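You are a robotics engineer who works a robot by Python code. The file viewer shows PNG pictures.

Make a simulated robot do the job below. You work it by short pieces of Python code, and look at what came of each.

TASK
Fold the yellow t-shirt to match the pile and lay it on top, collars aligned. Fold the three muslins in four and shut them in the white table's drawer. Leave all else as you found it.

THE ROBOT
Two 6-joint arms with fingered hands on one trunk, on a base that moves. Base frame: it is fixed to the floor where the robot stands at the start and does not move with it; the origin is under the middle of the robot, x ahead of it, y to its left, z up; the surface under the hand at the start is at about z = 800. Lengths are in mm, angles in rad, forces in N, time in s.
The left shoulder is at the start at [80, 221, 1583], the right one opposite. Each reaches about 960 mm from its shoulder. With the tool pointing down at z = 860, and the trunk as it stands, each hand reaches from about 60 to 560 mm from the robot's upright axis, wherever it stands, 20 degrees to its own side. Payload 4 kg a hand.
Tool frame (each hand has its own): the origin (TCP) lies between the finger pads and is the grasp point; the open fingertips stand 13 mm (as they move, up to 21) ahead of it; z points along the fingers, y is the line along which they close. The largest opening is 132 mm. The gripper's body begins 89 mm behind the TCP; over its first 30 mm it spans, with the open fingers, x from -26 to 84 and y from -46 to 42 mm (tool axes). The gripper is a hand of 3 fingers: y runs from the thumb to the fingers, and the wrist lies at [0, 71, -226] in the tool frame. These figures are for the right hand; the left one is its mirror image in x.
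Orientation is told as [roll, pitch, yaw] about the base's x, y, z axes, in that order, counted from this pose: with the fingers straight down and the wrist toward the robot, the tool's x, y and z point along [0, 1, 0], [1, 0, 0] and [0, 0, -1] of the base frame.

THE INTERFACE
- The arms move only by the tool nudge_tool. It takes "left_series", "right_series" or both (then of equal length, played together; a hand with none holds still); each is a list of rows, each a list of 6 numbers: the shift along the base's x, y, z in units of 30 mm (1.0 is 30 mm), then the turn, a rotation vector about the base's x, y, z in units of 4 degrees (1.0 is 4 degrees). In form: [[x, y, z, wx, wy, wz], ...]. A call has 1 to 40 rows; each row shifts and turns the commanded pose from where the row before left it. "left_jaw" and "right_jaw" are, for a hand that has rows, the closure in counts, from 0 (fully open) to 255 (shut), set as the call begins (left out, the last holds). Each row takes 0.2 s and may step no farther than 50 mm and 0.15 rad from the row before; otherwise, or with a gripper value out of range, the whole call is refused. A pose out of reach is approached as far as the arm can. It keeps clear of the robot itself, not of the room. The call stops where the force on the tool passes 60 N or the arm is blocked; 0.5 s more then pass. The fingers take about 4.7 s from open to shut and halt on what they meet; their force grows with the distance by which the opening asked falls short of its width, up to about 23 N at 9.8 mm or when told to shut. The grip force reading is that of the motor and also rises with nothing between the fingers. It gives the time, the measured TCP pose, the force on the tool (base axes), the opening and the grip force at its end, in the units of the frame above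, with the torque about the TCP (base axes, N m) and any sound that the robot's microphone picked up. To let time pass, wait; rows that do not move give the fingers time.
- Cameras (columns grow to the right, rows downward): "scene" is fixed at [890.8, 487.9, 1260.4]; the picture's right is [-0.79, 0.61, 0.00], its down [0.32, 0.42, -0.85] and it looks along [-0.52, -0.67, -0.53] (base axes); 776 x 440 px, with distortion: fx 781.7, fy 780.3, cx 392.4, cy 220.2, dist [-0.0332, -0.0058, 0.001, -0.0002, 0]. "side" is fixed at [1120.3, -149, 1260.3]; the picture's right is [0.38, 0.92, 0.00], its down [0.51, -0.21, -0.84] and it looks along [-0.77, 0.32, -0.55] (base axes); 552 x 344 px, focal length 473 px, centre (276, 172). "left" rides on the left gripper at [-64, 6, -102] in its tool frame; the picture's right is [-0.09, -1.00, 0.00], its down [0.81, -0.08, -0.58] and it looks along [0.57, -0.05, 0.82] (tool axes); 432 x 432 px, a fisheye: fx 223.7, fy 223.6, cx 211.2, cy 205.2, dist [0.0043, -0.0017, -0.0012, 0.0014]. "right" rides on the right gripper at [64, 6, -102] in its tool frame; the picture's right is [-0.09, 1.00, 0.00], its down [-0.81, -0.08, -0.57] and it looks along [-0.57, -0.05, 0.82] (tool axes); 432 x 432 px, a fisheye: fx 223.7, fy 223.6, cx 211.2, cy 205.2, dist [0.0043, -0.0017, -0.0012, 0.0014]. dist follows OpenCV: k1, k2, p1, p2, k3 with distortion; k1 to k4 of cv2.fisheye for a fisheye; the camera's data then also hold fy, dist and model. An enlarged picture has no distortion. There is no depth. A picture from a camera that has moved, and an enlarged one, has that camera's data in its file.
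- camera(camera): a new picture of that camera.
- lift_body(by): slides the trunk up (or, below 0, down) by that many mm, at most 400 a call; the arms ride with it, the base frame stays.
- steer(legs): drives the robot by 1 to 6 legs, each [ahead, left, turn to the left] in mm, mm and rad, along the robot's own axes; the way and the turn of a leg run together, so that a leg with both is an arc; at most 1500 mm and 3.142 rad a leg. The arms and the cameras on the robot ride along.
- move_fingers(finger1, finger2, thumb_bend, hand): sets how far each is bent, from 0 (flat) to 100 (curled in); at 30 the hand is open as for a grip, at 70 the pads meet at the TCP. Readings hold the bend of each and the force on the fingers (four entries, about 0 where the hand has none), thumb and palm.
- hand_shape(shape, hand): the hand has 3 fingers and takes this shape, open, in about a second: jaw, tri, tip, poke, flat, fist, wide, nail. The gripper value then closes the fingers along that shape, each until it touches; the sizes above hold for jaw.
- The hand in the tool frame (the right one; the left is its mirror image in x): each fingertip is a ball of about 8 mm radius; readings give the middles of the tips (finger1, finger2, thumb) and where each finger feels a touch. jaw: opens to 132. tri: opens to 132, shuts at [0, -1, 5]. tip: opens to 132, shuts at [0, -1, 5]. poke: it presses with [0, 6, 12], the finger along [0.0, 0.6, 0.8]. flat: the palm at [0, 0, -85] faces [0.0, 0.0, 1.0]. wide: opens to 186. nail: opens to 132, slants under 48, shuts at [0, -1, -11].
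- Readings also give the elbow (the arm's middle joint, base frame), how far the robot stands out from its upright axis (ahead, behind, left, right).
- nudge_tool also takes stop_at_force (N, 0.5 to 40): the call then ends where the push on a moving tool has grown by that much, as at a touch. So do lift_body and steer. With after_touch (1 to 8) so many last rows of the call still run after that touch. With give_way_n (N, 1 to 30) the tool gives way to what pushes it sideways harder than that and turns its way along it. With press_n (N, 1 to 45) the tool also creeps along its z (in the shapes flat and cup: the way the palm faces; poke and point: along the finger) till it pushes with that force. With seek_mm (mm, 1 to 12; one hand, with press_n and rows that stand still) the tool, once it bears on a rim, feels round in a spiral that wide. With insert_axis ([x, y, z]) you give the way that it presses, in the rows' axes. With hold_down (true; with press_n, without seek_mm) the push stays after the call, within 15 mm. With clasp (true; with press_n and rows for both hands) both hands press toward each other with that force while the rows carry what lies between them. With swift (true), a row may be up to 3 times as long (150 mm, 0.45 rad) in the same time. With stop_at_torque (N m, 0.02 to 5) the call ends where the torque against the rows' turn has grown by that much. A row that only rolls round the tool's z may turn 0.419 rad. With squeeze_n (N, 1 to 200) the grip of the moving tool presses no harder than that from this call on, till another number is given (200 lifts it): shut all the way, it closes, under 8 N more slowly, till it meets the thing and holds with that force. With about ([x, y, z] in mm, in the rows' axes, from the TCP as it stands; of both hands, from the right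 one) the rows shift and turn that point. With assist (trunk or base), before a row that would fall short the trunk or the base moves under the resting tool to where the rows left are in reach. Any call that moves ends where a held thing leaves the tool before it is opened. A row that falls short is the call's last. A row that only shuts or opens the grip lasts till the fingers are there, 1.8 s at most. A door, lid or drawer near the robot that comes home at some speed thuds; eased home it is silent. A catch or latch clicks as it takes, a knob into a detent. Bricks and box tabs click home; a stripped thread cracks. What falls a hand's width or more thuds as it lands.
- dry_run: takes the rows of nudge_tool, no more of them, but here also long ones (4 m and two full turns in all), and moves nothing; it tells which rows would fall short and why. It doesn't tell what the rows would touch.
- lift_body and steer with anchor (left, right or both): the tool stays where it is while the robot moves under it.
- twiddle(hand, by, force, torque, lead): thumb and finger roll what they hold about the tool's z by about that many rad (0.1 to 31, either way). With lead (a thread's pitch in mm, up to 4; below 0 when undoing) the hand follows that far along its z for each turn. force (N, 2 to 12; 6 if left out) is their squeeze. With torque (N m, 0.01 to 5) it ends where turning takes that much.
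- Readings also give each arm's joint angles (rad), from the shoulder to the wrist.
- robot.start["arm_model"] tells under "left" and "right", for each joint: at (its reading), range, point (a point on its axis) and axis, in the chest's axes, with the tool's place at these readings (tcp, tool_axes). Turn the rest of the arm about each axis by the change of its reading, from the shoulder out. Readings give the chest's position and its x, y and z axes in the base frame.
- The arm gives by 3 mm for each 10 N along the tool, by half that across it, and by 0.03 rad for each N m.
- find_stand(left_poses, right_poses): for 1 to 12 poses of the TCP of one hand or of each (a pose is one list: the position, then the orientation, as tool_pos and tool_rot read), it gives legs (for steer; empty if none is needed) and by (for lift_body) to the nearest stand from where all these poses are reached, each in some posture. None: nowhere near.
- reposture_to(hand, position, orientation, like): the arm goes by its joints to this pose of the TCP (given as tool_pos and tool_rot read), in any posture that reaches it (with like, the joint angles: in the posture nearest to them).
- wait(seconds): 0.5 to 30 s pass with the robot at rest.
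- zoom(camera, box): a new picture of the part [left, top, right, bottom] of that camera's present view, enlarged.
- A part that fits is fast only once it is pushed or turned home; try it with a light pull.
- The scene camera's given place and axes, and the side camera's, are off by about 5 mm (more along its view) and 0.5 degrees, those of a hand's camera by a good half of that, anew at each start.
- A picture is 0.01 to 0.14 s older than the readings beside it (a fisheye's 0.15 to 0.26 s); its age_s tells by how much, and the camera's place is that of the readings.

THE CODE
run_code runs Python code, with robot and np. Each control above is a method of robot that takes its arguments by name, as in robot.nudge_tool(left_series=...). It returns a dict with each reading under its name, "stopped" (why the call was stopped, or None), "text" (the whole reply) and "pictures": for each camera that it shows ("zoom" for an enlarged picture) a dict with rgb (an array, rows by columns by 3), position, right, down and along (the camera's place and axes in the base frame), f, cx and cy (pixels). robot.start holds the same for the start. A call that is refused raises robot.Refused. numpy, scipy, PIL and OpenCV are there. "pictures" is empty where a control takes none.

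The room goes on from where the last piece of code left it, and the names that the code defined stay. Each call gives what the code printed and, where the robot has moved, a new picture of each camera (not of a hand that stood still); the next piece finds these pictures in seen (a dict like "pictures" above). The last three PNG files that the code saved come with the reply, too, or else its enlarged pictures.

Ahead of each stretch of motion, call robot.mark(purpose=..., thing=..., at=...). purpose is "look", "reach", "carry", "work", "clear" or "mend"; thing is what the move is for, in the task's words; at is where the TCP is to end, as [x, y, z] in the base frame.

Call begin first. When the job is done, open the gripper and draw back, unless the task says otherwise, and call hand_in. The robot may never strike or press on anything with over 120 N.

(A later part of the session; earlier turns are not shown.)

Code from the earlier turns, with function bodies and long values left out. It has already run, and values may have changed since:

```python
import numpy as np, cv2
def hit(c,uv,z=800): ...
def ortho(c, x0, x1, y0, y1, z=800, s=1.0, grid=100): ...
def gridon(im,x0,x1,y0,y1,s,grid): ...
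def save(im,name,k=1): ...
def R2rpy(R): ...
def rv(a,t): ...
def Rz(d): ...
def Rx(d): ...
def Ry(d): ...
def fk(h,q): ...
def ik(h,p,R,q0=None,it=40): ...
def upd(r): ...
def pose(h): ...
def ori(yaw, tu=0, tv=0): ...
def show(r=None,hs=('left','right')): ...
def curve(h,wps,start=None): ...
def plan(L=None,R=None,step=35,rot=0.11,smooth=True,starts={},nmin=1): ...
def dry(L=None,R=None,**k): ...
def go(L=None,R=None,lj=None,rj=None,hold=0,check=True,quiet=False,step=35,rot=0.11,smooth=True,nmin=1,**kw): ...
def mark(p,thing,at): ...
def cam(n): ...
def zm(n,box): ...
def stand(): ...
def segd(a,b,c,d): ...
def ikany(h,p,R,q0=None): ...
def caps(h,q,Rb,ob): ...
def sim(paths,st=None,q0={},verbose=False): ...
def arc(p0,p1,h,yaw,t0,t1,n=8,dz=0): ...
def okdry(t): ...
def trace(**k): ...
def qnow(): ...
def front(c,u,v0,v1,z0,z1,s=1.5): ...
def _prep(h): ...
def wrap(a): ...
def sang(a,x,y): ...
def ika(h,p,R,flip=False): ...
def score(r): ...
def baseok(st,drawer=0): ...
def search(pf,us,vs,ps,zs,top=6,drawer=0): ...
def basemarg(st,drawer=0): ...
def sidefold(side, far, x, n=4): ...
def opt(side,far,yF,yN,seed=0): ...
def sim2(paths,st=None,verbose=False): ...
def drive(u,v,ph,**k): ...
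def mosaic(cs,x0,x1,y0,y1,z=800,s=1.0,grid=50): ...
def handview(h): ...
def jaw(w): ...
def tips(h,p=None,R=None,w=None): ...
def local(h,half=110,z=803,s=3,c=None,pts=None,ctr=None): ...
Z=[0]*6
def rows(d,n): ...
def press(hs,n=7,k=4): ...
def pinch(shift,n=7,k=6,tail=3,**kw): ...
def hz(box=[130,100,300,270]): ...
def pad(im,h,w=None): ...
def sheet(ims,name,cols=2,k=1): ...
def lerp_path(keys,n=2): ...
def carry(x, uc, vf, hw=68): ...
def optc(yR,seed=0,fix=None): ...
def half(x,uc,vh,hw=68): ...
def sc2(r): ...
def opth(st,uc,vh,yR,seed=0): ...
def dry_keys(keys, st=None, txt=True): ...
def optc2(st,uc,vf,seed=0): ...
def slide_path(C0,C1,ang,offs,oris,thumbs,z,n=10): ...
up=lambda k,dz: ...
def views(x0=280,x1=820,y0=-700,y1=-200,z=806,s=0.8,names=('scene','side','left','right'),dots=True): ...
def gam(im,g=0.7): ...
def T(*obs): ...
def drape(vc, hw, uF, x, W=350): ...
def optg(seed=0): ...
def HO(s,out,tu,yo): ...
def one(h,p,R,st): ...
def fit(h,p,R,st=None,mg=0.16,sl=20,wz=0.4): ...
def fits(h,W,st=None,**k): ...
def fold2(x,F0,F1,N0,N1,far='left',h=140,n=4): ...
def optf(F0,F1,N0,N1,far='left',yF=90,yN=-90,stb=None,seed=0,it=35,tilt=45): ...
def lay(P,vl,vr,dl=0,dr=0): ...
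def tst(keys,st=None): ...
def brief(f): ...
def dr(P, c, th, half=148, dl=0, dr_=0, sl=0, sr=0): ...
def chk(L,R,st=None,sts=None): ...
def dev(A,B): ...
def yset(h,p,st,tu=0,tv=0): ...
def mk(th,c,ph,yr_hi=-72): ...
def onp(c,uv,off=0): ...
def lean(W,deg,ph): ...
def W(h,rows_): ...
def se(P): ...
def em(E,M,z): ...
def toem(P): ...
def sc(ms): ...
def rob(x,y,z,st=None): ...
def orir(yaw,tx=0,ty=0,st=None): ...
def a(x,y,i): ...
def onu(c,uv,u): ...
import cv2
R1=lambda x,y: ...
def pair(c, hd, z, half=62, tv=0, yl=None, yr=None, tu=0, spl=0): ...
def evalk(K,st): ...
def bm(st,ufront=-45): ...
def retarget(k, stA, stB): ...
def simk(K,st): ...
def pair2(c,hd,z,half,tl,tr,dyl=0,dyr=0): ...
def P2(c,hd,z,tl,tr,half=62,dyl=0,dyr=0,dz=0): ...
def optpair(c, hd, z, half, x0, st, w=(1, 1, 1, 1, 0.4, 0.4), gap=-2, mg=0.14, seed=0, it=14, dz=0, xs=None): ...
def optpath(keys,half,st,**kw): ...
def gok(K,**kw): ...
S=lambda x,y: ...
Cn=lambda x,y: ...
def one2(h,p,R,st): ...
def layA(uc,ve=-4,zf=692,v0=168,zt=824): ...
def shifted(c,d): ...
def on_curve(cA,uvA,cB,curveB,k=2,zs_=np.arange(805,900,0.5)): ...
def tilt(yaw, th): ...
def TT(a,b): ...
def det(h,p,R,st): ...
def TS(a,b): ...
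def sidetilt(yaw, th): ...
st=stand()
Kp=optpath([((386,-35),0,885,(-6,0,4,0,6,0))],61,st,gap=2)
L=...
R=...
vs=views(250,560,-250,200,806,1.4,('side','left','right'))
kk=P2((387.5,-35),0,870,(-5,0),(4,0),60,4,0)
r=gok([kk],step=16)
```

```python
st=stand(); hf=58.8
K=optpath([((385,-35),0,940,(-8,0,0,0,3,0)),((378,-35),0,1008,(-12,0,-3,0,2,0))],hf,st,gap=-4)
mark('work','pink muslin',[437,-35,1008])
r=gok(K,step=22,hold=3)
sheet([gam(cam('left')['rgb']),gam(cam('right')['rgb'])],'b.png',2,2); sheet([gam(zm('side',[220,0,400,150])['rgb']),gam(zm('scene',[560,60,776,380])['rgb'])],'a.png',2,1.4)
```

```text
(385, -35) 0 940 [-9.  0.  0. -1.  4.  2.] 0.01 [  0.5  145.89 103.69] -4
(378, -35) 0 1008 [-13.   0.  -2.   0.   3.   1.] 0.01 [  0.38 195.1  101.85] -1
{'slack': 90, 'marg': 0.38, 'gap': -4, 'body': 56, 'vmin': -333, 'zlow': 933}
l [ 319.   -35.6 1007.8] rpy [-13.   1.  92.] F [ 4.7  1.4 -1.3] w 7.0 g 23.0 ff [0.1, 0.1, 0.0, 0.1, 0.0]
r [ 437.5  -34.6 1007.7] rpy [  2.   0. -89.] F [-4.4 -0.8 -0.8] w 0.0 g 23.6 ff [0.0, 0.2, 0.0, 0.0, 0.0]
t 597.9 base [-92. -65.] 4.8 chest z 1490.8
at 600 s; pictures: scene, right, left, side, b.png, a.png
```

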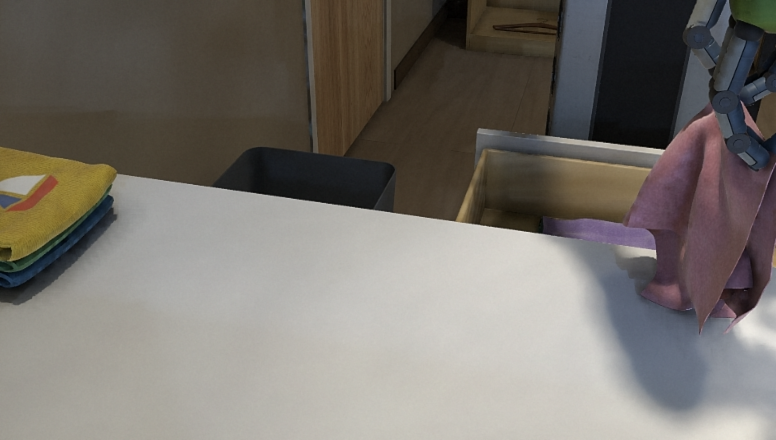

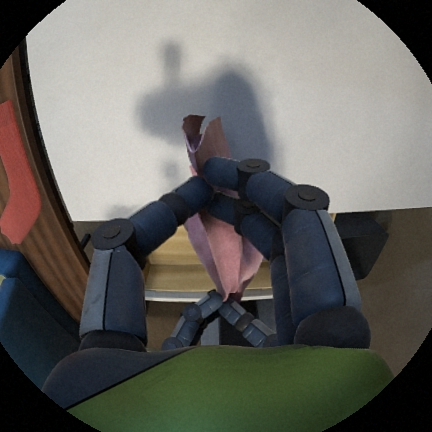

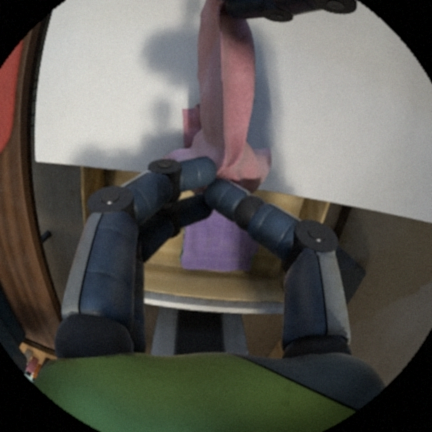

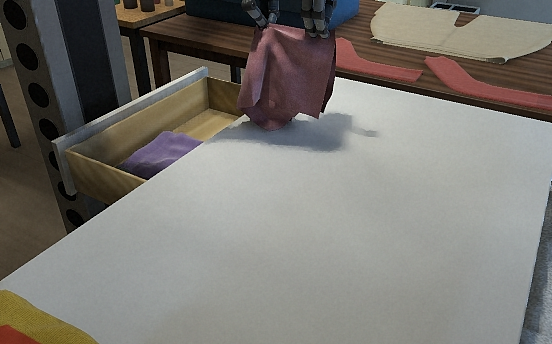

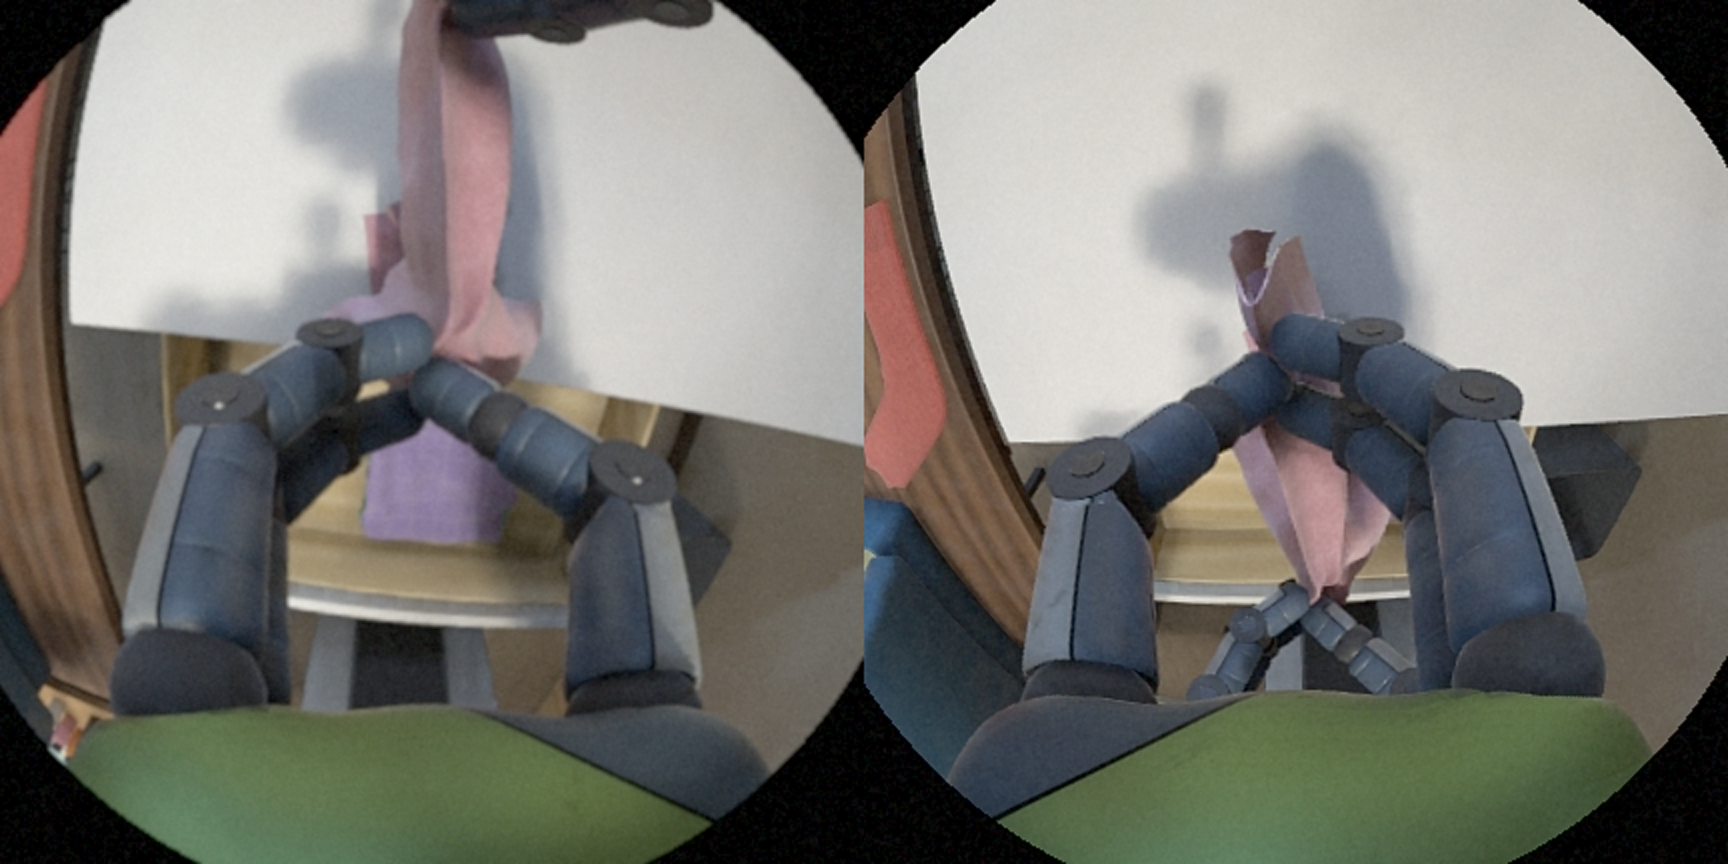

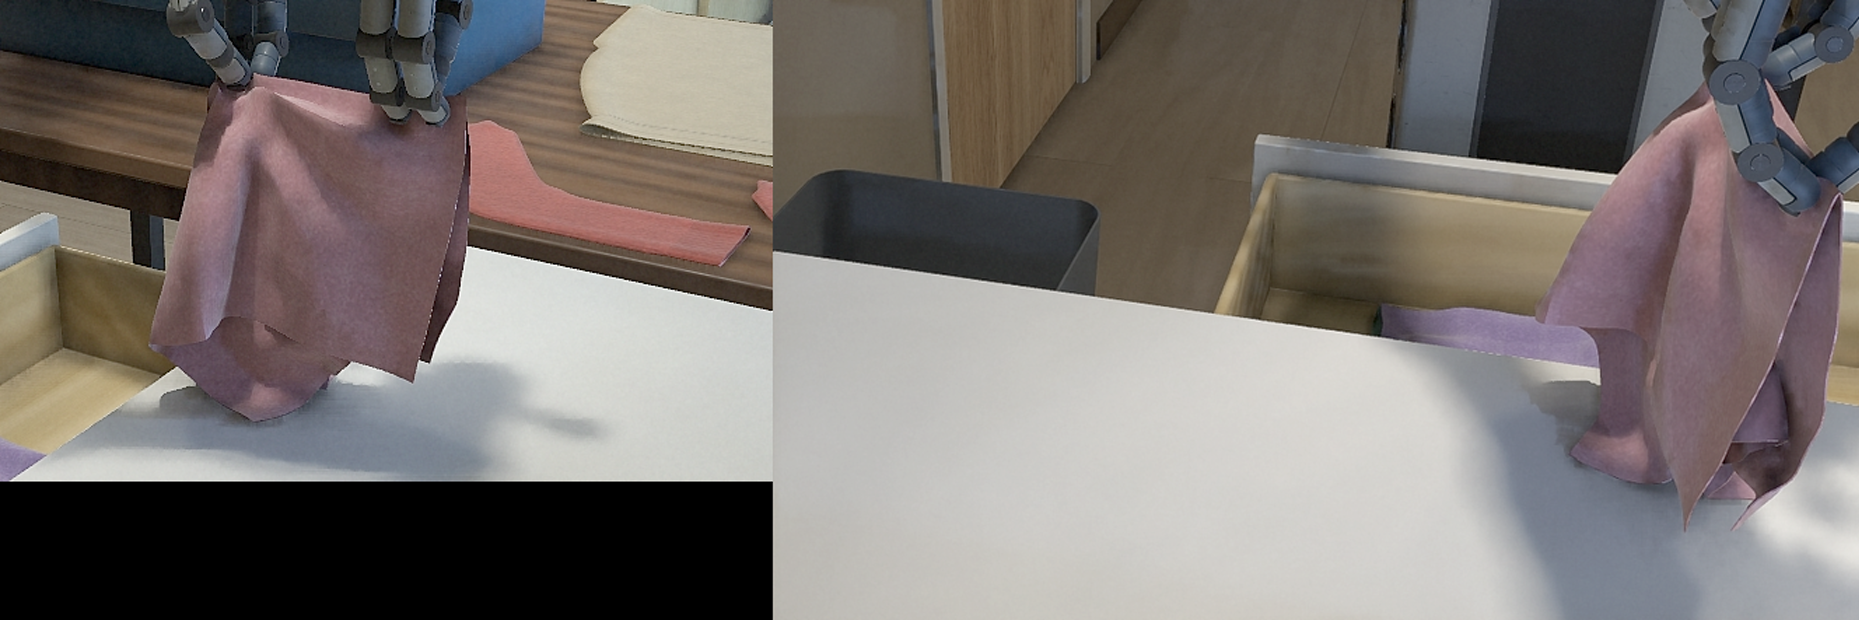

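```python
za=zm('scene',[610,200,776,350]); zb=zm('side',[230,70,345,145]); zl=zm('left',[150,80,290,220])
save(gam(za['rgb']),'a.png',2); sheet([gam(zb['rgb']),gam(zl['rgb'])],'b.png',2,1.9); show()
```

```text
l [ 319.   -35.6 1007.8] rpy [-13.   1.  92.] F [ 4.7  1.4 -1.3] w 7.0 g 23.0 ff [0.1, 0.1, 0.0, 0.1, 0.0]
r [ 437.5  -34.6 1007.7] rpy [  2.   0. -89.] F [-4.4 -0.8 -0.8] w 0.0 g 23.6 ff [0.0, 0.2, 0.0, 0.0, 0.0]
t 597.9 base [-92. -65.] 4.8 chest z 1490.8
at 603 s; pictures: a.png, b.png
```

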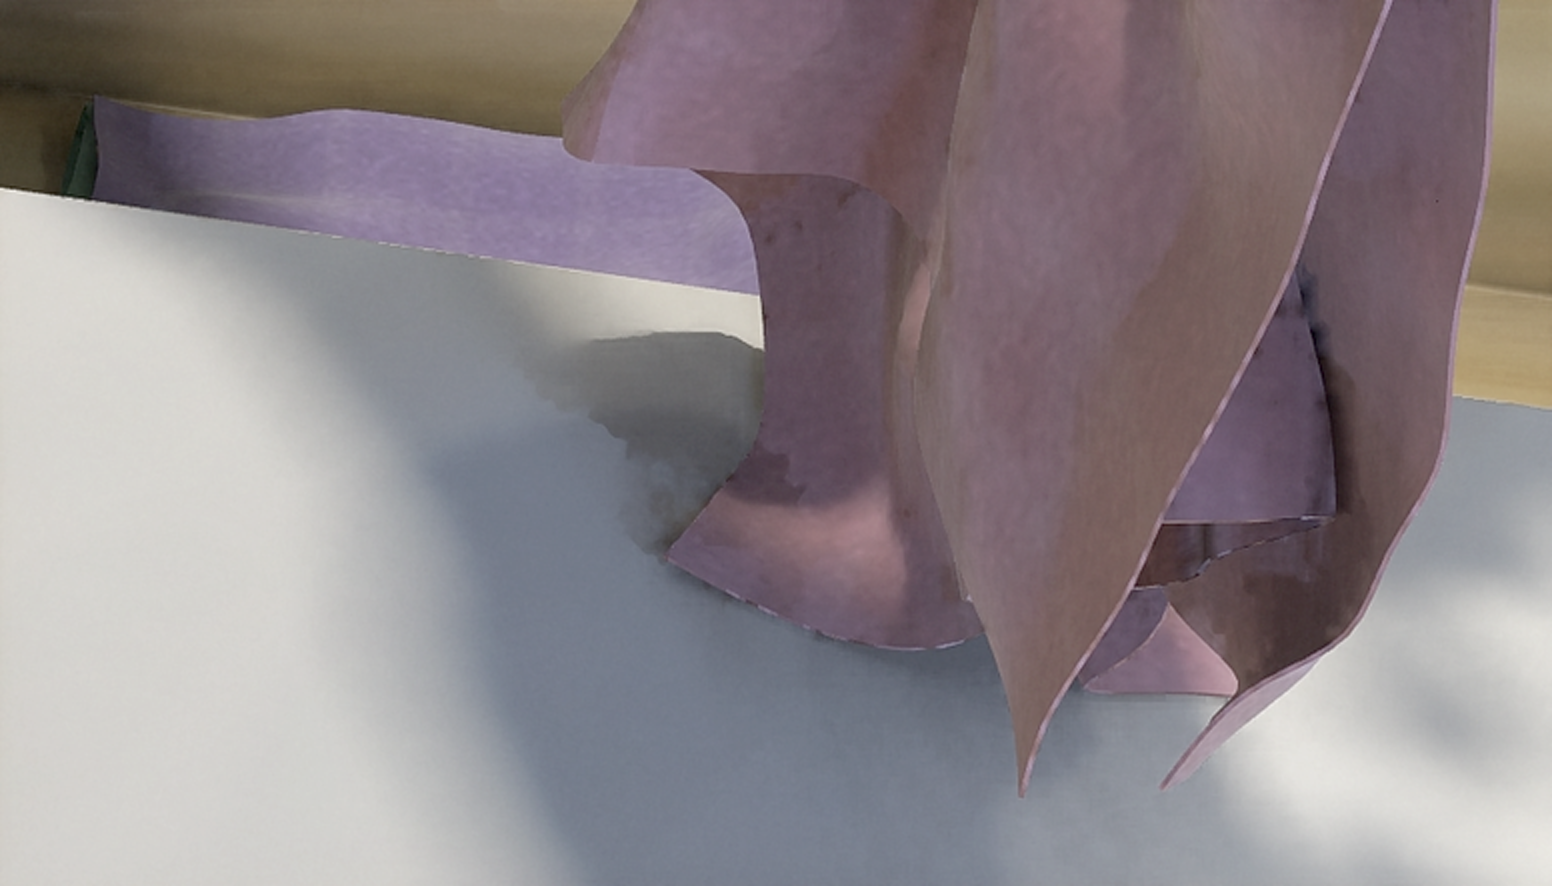

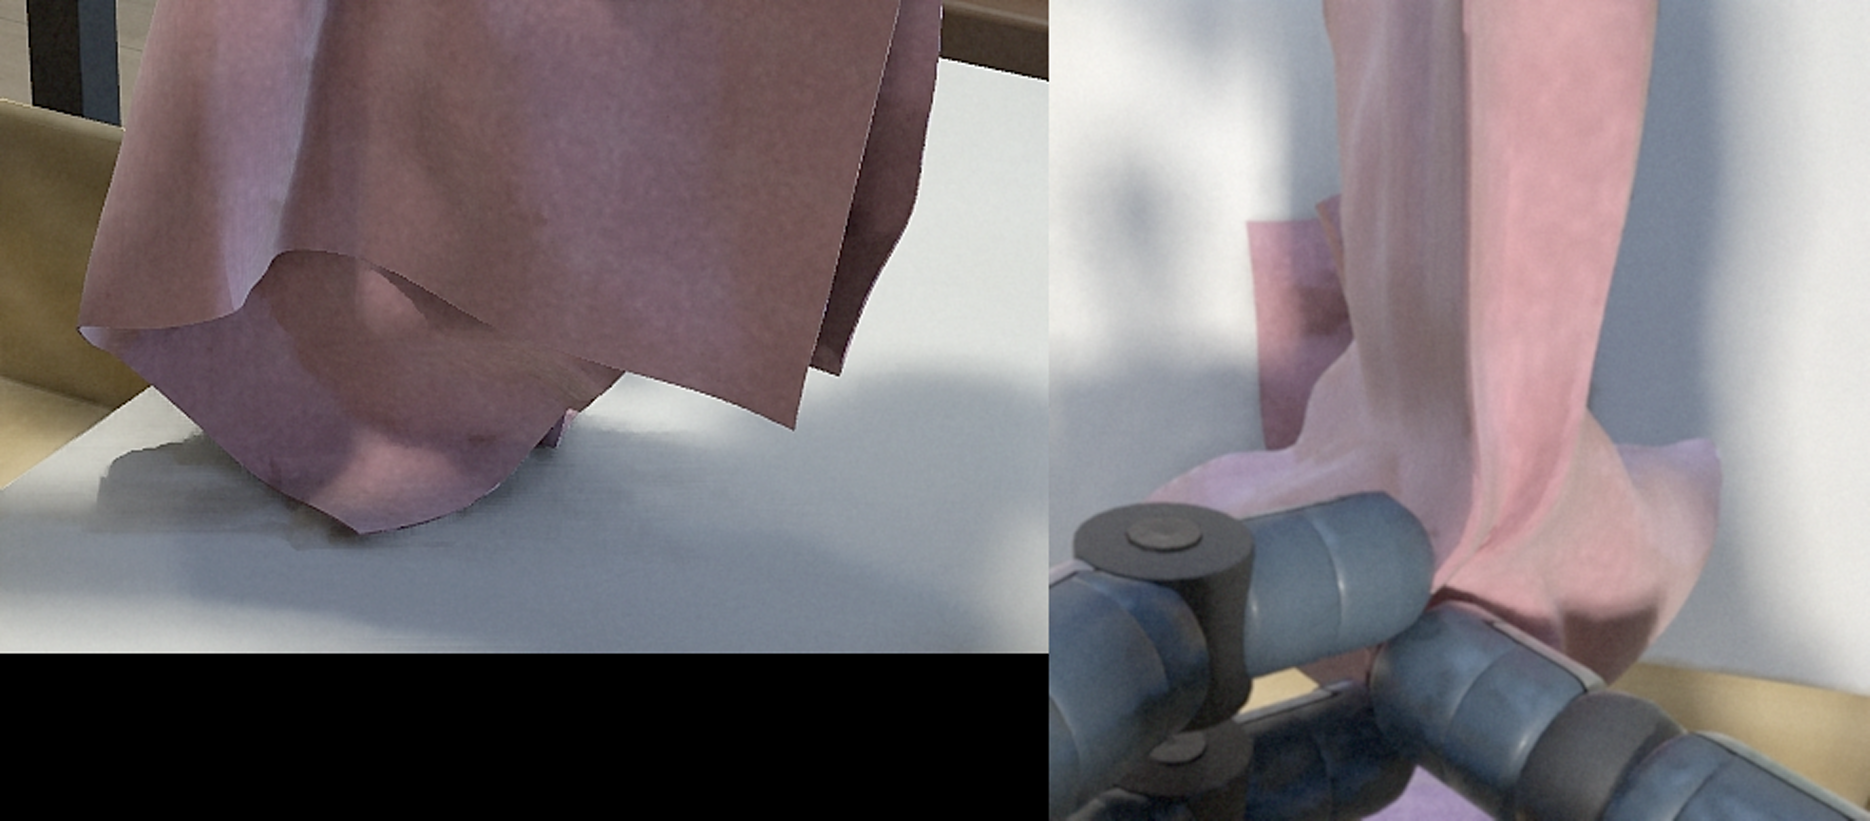

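```python
off=np.array([-9,-10,0])
print('R tip',(hit(za,(668/2,556/2),803)+off).round(),T((za,(668/2,556/2)),(zb,(360/1.9,533/1.9))))
print('R hem',[(hit(za,(a/2,b/2),z)+off).round() for a,b,z in [(780,617,803),(920,648,806),(755,450,812)]])
print('L tip',hit(zl,((1247-1049)/1.9,221/1.9),803).round(),[hit(zl,((a-1049)/1.9,b/1.9),z).round() for a,b,z in [(1318,220,803),(1255,330,804),(1266,445,815)]])
print('Tr',T((za,(1021/2,797/2)),(zb,(795/1.9,429/1.9))),'Tl',T((za,(1163/2,789/2)),(zb,(839/1.9,376/1.9))))
print('fold end R',T((za,(565/2,150/2)),(zb,(80/1.9,328/1.9))))
print('ridge end',[ (hit(za,(1335/2,517/2),z)+off).round() for z in (850,870,890)])
st=stand()
for cz in (1490,1440,1400):
    stt=(st[0],st[1],st[2],cz)
    print(cz,[(p_,)+tuple(np.round(one2('right',p_,ori(y_,tu,tv),stt)[:2],2).tolist()) for p_,y_,tu,tv in [((650,-35,1000),-90,-35,0),((680,-60,900),-90,-35,0),((620,-260,880),-130,-25,0),((560,-360,860),-150,-15,0)]])
```

```text
[363. -74. 803.] [0.9, 0.9]
R tip [355. -84. 803.] [362.67196314 -73.73608561 802.90445897]
R hem [array([367., -67., 803.]), array([374., -46., 806.]), array([334., -72., 812.])]
L tip [368.   4. 803.] [array([371., -14., 803.]), array([342.,  -0., 804.]), array([315.,  -6., 815.])]
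[452. -30. 834.] [0.7, 0.7]
[454. -12. 841.] [0.4, 0.4]
Tr [451.62240889 -29.83039418 833.86376446] Tl [453.67333407 -12.35469103 840.56006173]
[304. -97. 847.] [4.7, 4.7]
fold end R [303.99178544 -97.02593595 846.63825264]
ridge end [array([385.,   5., 850.]), array([415.,  -3., 870.]), array([445., -11., 890.])]
1490 [((650, -35, 1000), 0.88, 97.73), ((680, -60, 900), 0.62, 25.69), ((620, -260, 880), 0.63, 80.22), ((560, -360, 860), 0.67, 97.86)]
1440 [((650, -35, 1000), 0.86, 120.69), ((680, -60, 900), 0.75, 53.66), ((620, -260, 880), 0.73, 112.3), ((560, -360, 860), 0.79, 131.17)]
1400 [((650, -35, 1000), 0.78, 136.63), ((680, -60, 900), 0.85, 74.12), ((620, -260, 880), 0.82, 136.14), ((560, -360, 860), 0.82, 156.03)]
at 603 s; pictures: none, as the robot has not moved
```

```python
st=stand(); hf=58.0
K=optpath([((388,-52),0,978,(-10,-2,-1,-2,1,0)),((398,-90),0,958,(-9,-5,0,-5,1,0)),((404,-135),0,946,(-8,-8,1,-8,1,0)),((408,-195),0,902,(-7,-14,2,-14,1,0)),((410,-240),0,860,(-6,-19,3,-20,1,0)),((410,-262),0,838,(-6,-22,3,-24,1,0))],hf,st,gap=-4)
plan([k_[0] for k_ in K],[k_[1] for k_ in K]); print(sim2(trace()))
```

```text
(388, -52) 0 978 [-12.  -2.  -0.  -2.   2.   1.] 0.01 [  0.41 172.23 105.77] -2
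(398, -90) 0 958 [-10.  -5.   0.  -6.   1.   2.] 0.01 [  0.4  160.45 110.25] -4
(404, -135) 0 946 [-9. -7.  2. -9.  2. -1.] 0.01 [  0.37 148.52 113.62] -3
(408, -195) 0 902 [ -9. -14.   3. -15.   1.  -0.] 0.01 [  0.33 107.9  116.91] -3
(410, -240) 0 860 [ -6. -17.   4. -22.   1.  -3.] 0.03 [  0.33  52.52 123.28] -4
(410, -262) 0 838 [ -7. -19.   6. -26.   5.   1.] 0.08 [  0.28  21.56 125.28] -4
{'slack': 22, 'marg': 0.28, 'gap': -5, 'body': 45, 'vmin': -487, 'zlow': 893}
at 603 s; pictures: none, as the robot has not moved
```

```python
mark('mend','pink muslin',[468,-262,838])
r=gok(K,step=20)
vs=views(250,560,-330,40,808,1.7,('scene','left','right'))
sheet([gam(i) for i in vs],'a.png',3,1); sheet([gam(zm('scene',[380,200,720,420])['rgb']),gam(zm('side',[170,70,370,220])['rgb'])],'b.png',2,1.4)
```

```text
{'slack': 22, 'marg': 0.28, 'gap': -5, 'body': 45, 'vmin': -487, 'zlow': 893}
l [ 352.2 -263.3  837.1] rpy [ -9. -18.  96.] F [ 2.   1.4 -0.2] w 7.0 g 23.2 ff [0.0, 0.0, 0.0, 0.0, 0.1]
r [ 469.  -263.5  837.9] rpy [ -5.  26. -90.] F [-3.1 -0.7 -2.1] w 0.0 g 22.5 ff [0.0, 0.0, 0.0, 0.0, 0.0]
t 606.8 base [-92. -65.] 4.8 chest z 1490.8
at 607 s; pictures: scene, right, left, side, a.png, b.png
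```

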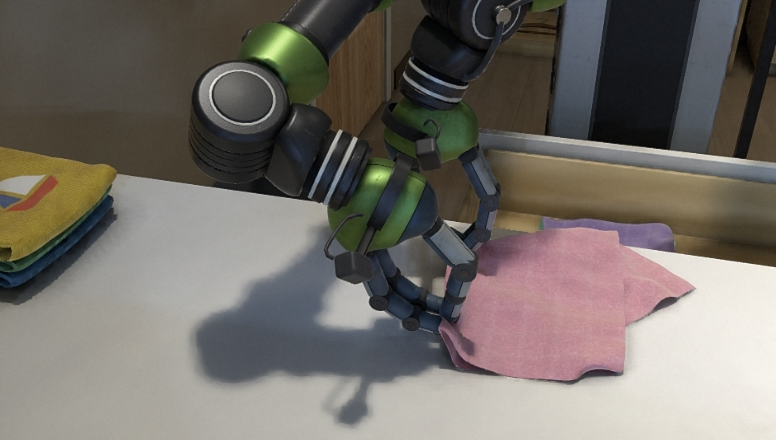

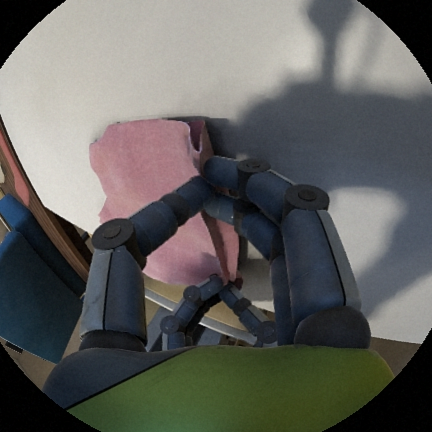

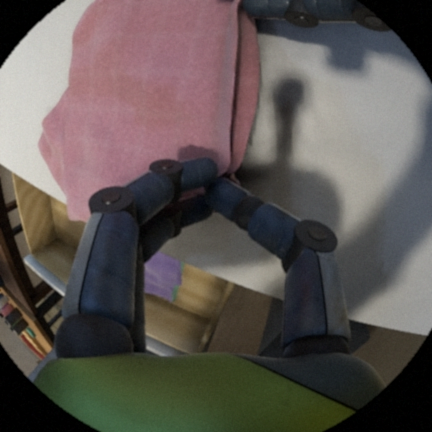

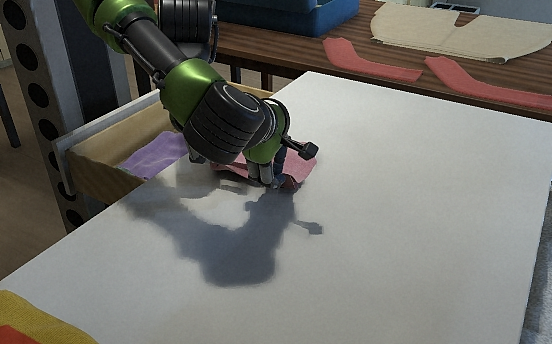

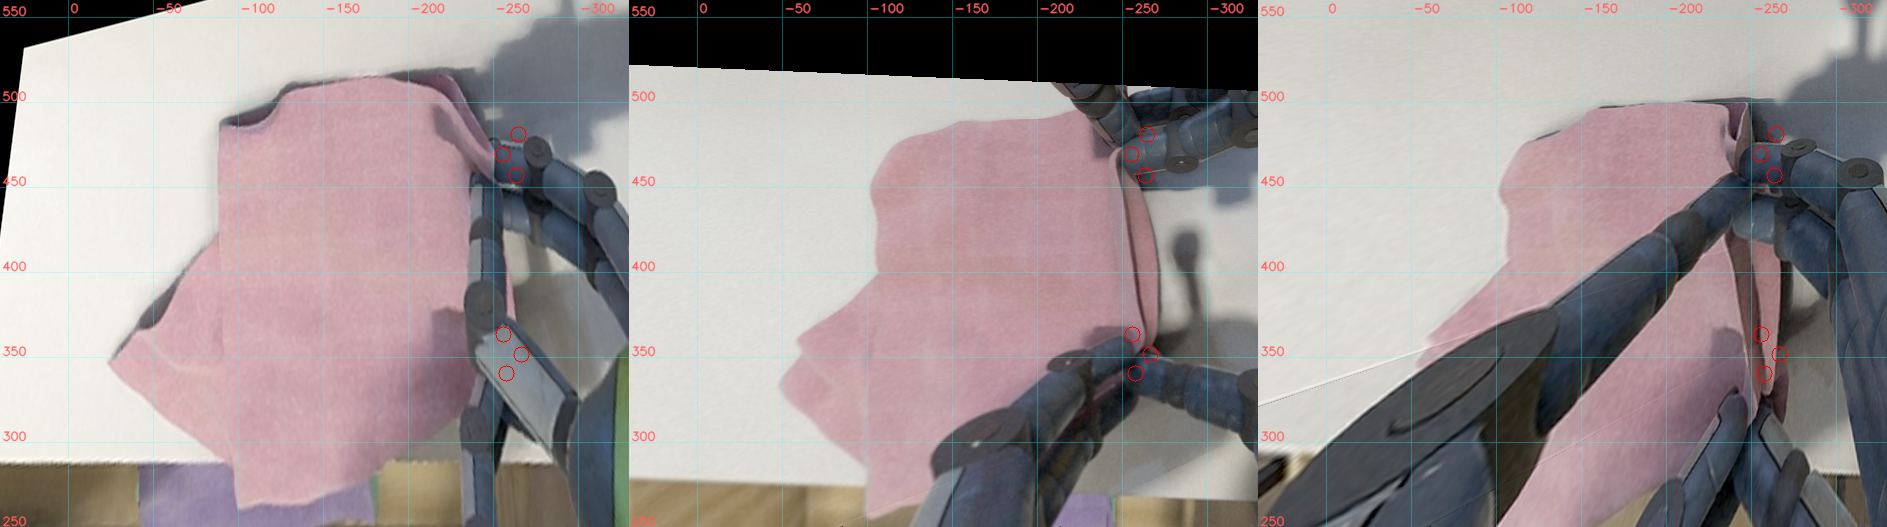

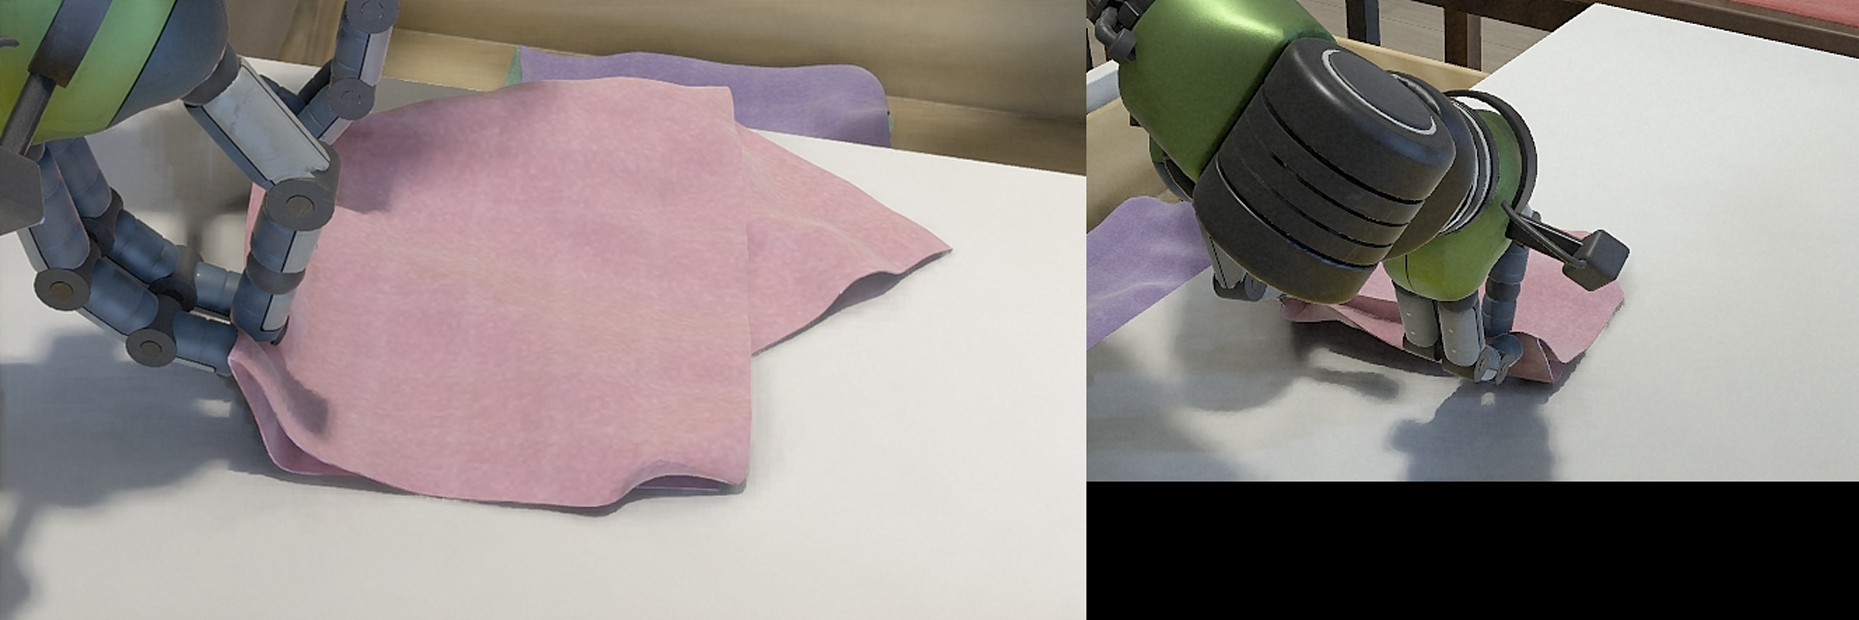

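```python
za=zm('scene',[545,340,645,397]); save(gam(za['rgb']),'a.png',2)
zr=zm('right',[70,95,160,185]); zb=zm('side',[280,140,330,195]); sheet([gam(zr['rgb']),gam(zb['rgb'])],'b.png',2,1.9)
```

```text
at 607 s; pictures: a.png, b.png
```

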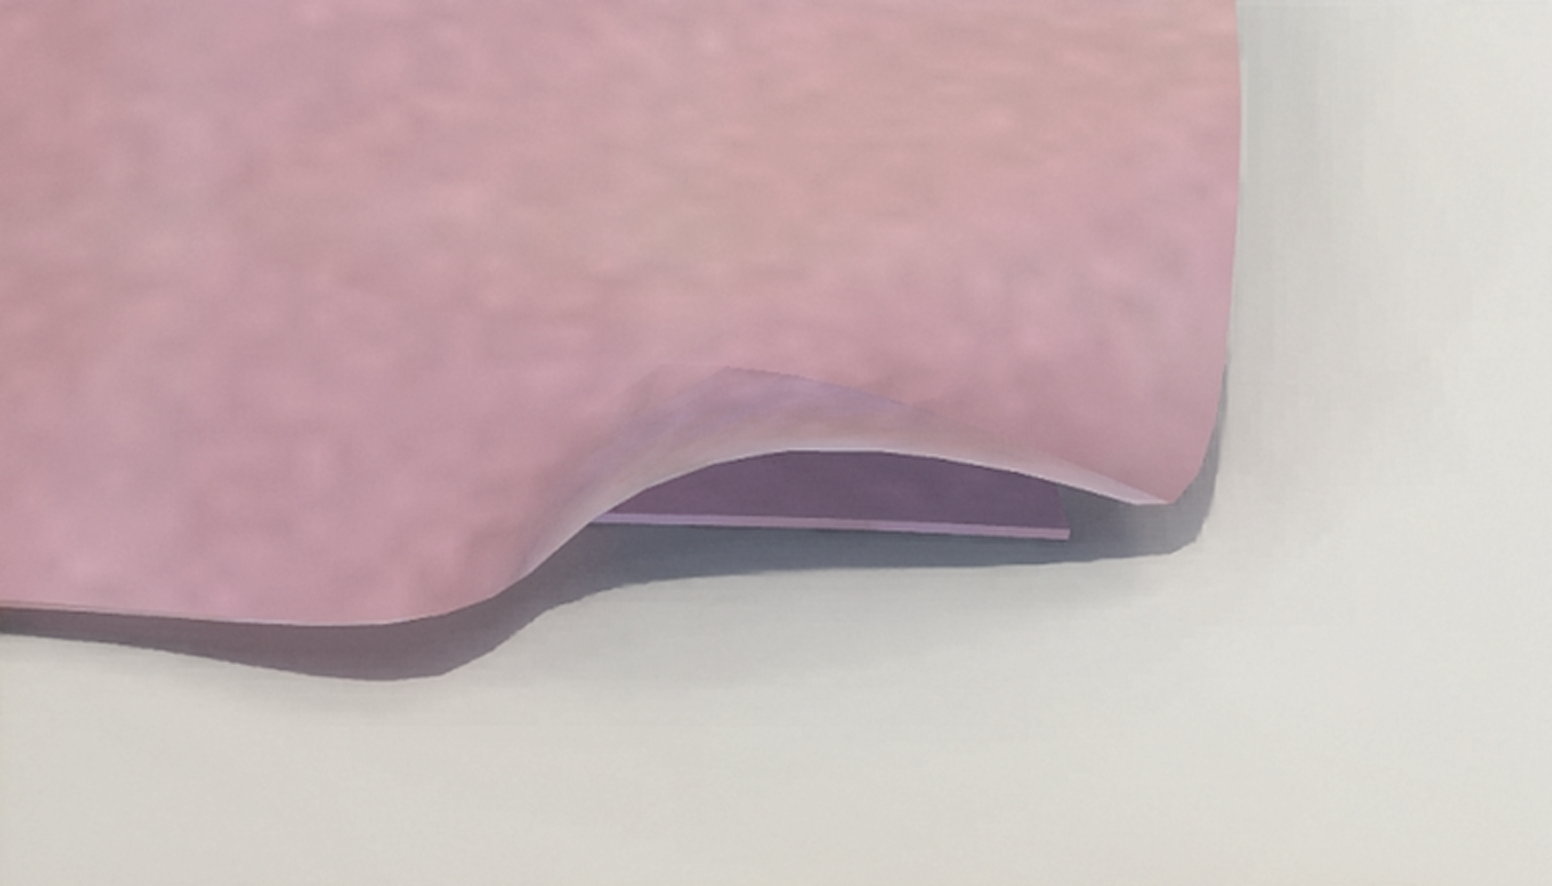

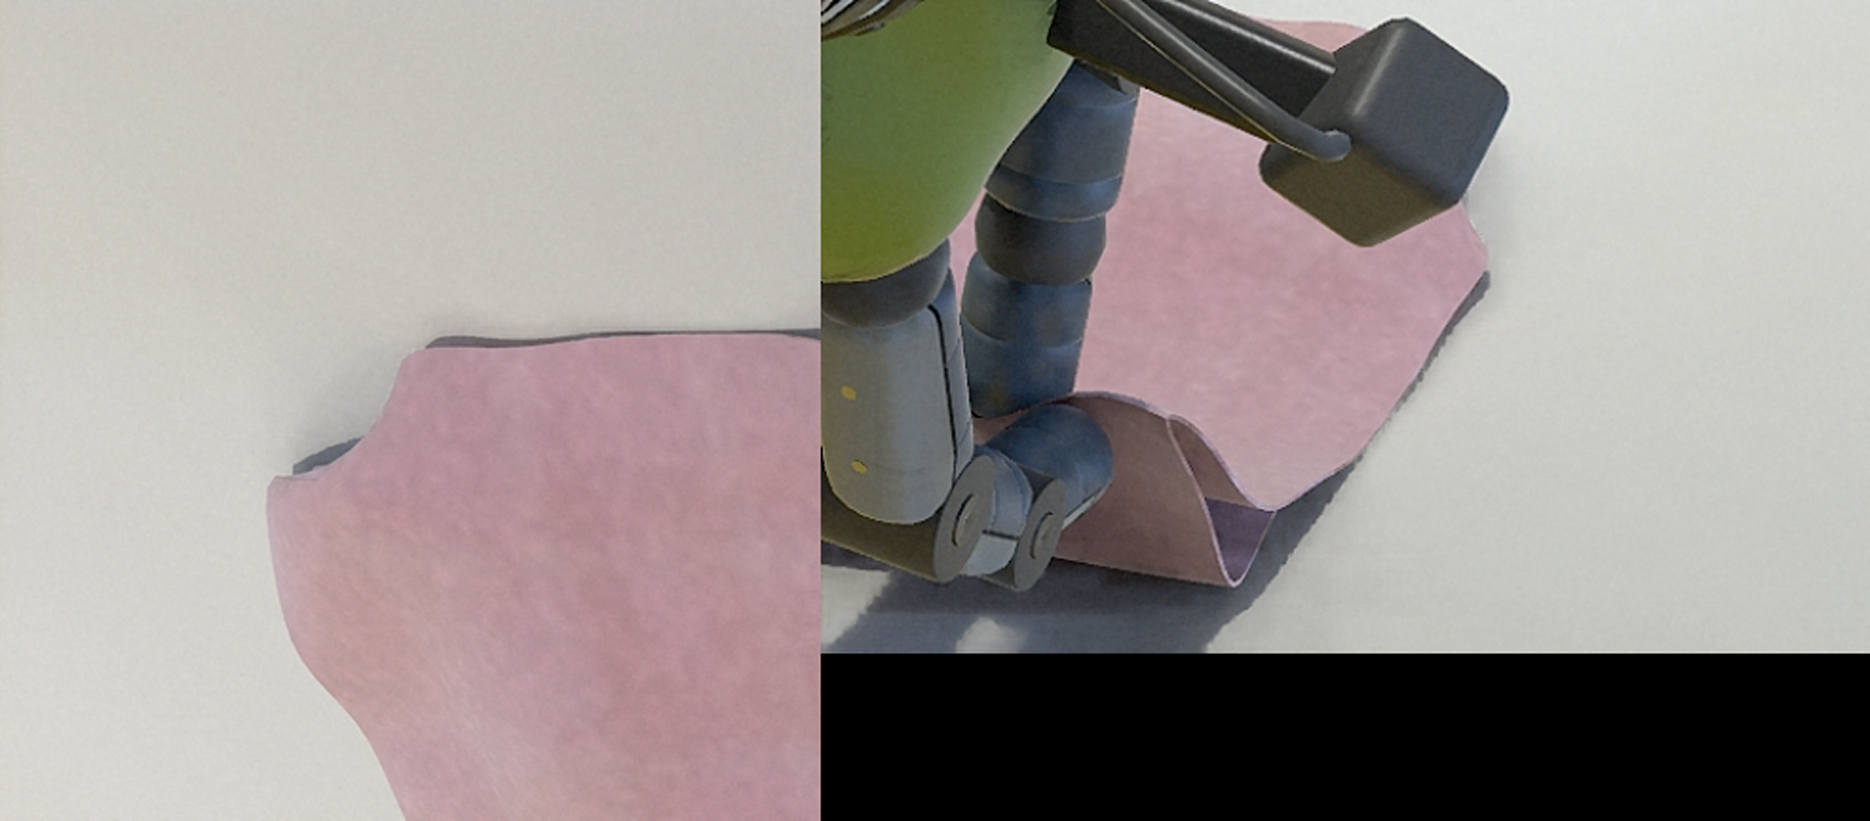

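```python
def enh(im,k=5):
    f=cv2.GaussianBlur(im.astype(np.float32),(0,0),3); m=(f[...,0]>f[...,1]*1.15)
    mu=np.median(f[m],0); g=np.clip(128+k*(f-mu),0,255).astype(np.uint8); g[~m]=im[~m]; return g
za=zm('scene',[440,220,710,390]); zl=zm('left',[20,0,280,240]); zb=zm('scene',[600,230,700,330])
o1=ortho(za,260,530,-270,0,808,3,0); o2=ortho(zl,250,520,-280,-10,808,3,0)
sheet([gridon(enh(o1),260,530,-270,0,3,50),gridon(enh(o2),250,520,-280,-10,3,50)],'a.png',2,1); save(gam(zb['rgb']),'b.png',2)
```

```text
at 607 s; pictures: a.png, b.png
```

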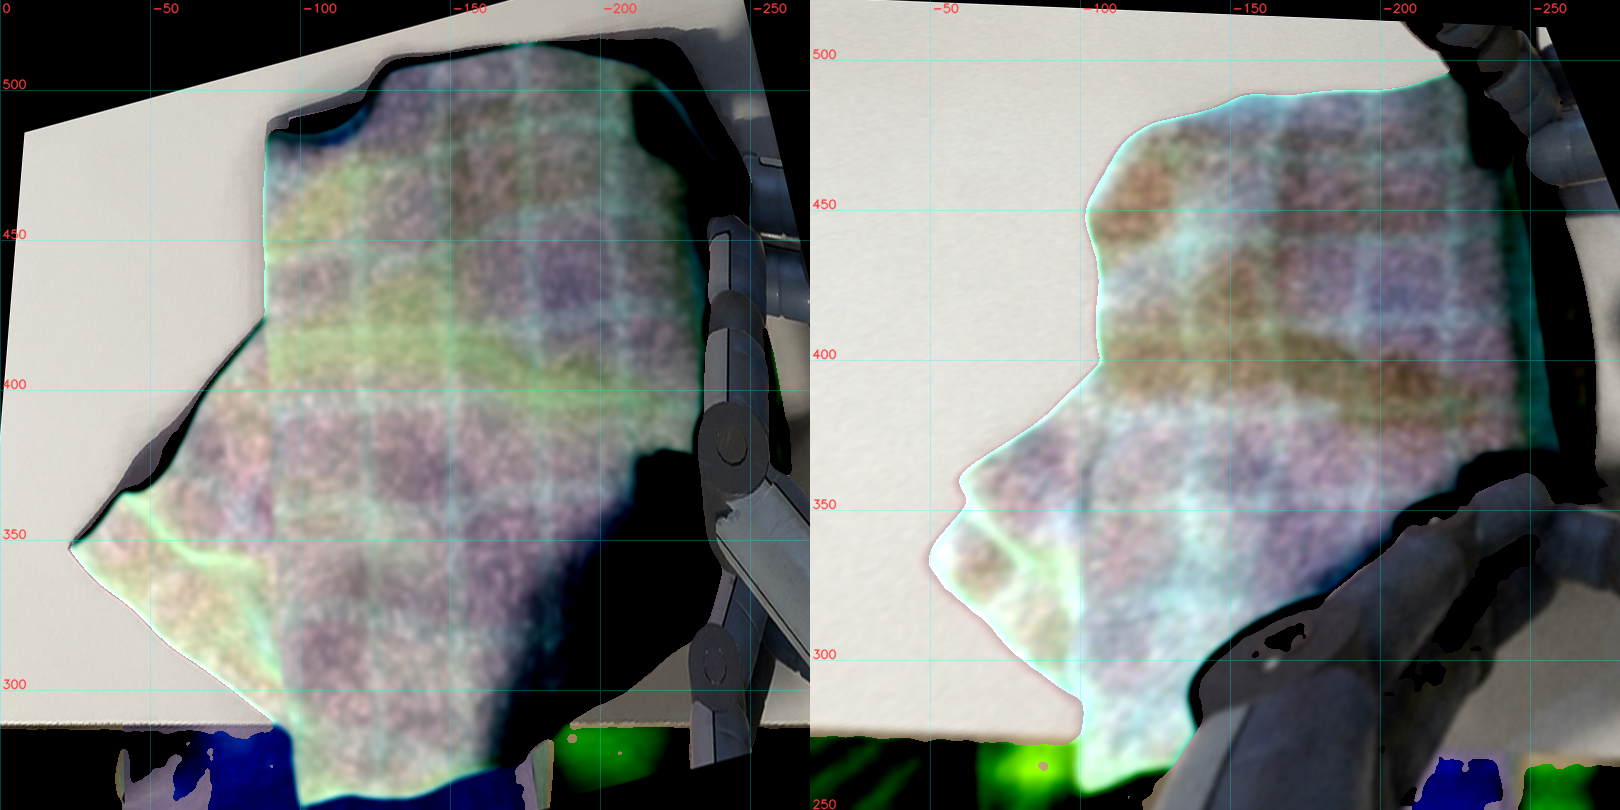

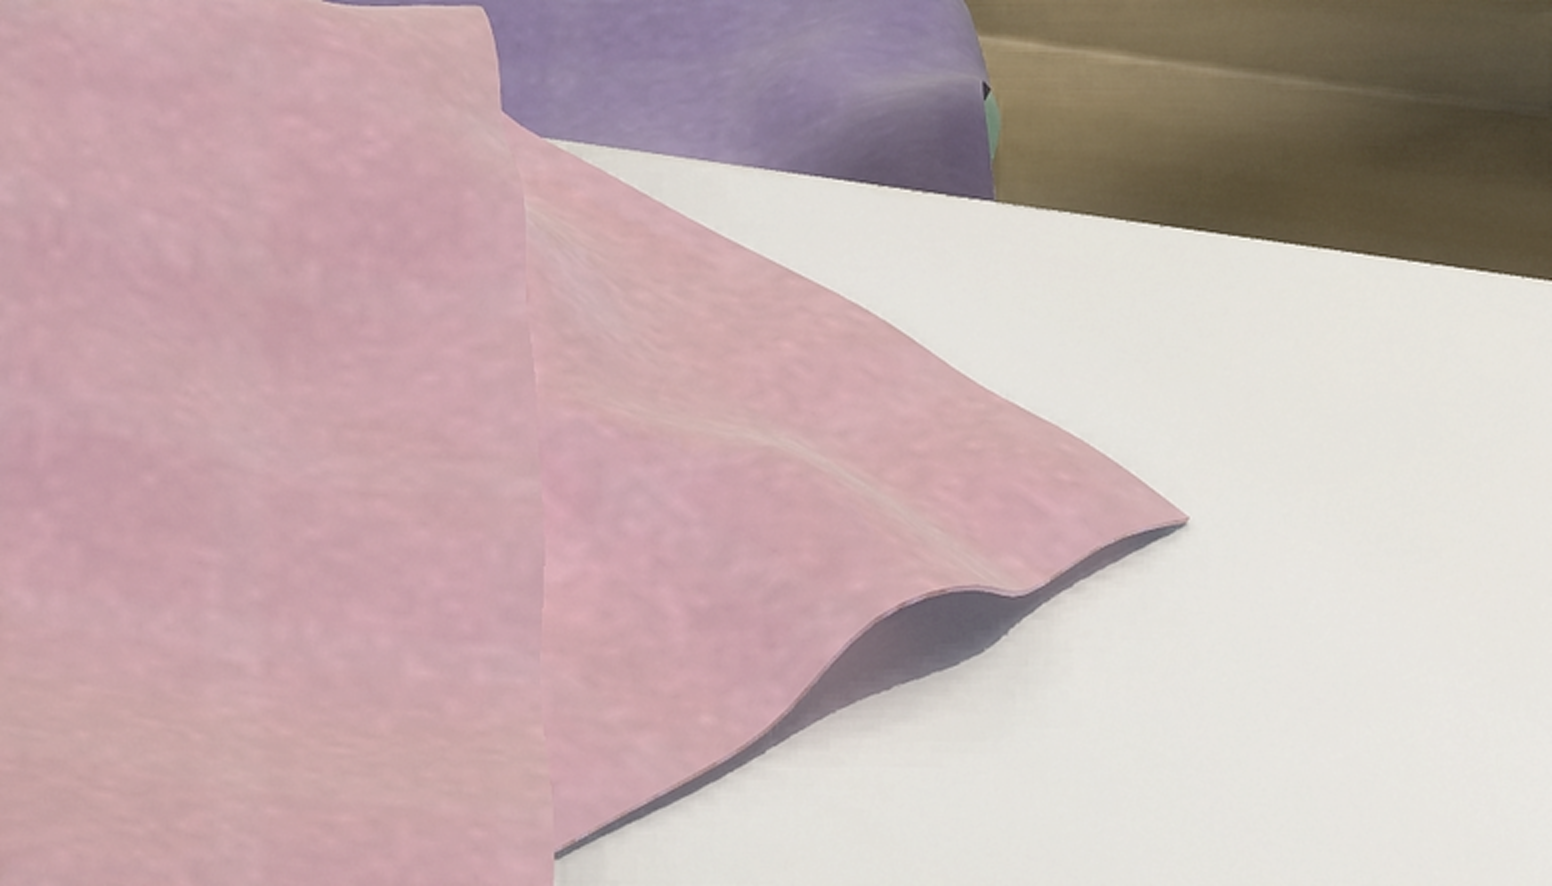

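```python
st=stand(); pl,Rl=pose('left')
L=[(pl+[-3,-10,8],Rl),(pl+[-6,-12,42],ori(98,-8,-14)),((385,-195,893),ori(110,-6,-2)),((448,-140,872),ori(120,-3,4))]
plan(L,None); tr=trace(); print(sim2({'left':tr['left'],'right':[pose('right')]*len(tr['left'])}))
print(simk([(((455,-147,816),ori(120)),pose('right'))],st))
```

```text
{'slack': 21, 'marg': 0.28, 'gap': -13, 'body': 41, 'vmin': -488, 'zlow': 893}
{'slack': 21, 'marg': 0.28, 'gap': 67, 'body': 69, 'vmin': -488, 'zlow': 883}
at 607 s; pictures: none, as the robot has not moved
```

```python
L=[(pl+[-4,-8,8],Rl),(pl+[-12,-6,42],ori(99,-10,-12)),((350,-180,893),ori(110,-9,0)),((405,-138,890),ori(118,-5,4)),((450,-141,868),ori(120,-2,4))]
plan(L,None); tr=trace(); gs=[simk([(a_,pose('right'))],st)['gap'] for a_ in tr['left']]; print(gs)
assert min(gs)>=-6
mark('mend','pink muslin',[455,-147,818])
r=upd(robot.nudge_tool(left_series=[Z]*3,left_jaw=jaw(34)))
r=go(L,None,step=24)
za=zm('scene',[545,330,645,397])
sheet([gam(local('left',75,805,5.5)),gam(ortho(za,440,530,-160,-70,803,9,10))],'a.png',2,1); save(gam(zm('scene',[380,200,720,420])['rgb']),'b.png',1.6)
```

```text
[-5, -8, 2, 40, 96, 116, 115, 103, 90]
Traceback (most recent call last):
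  File "code270", line 3, in <module>
    assert min(gs)>=-6
           ^^^^^^^^^^^
AssertionError
at 607 s; pictures: none, as the robot has not moved
```

```python
L=[(pl+[-10,-3,12],ori(96,-10,-19)),(pl+[-18,0,44],ori(99,-12,-12))]+L[2:]
plan(L,None); tr=trace(); gs=[simk([(a_,pose('right'))],st)['gap'] for a_ in tr['left']]; print(gs)
assert min(gs)>=-6
mark('mend','pink muslin',[455,-147,818])
r=upd(robot.nudge_tool(left_series=[Z]*3,left_jaw=jaw(34)))
r=go(L,None,step=24)
za=zm('scene',[545,330,645,397])
sheet([gam(local('left',75,805,5.5)),gam(ortho(za,440,530,-160,-70,803,9,10))],'a.png',2,1); save(gam(zm('scene',[380,200,720,420])['rgb']),'b.png',1.6)
```

```text
[-5, -6, 4, 41, 95, 115, 115, 103, 90]
l [ 450.  -139.5  868.9] rpy [  1.   4. 120.] F [0.7 0.9 0.3] w 35.1 g 0.0 ff [0.1, 0.0, 0.0, 0.0, 0.0]
r [ 469.  -263.   838.1] rpy [ -5.  26. -90.] F [-2.1 -0.6 -2.3] w 0.0 g 23.1 ff [0.0, 0.0, 0.0, 0.0, 0.1]
t 611.6 base [-92. -65.] 4.8 chest z 1490.8
at 612 s; pictures: scene, left, side, a.png, b.png
```

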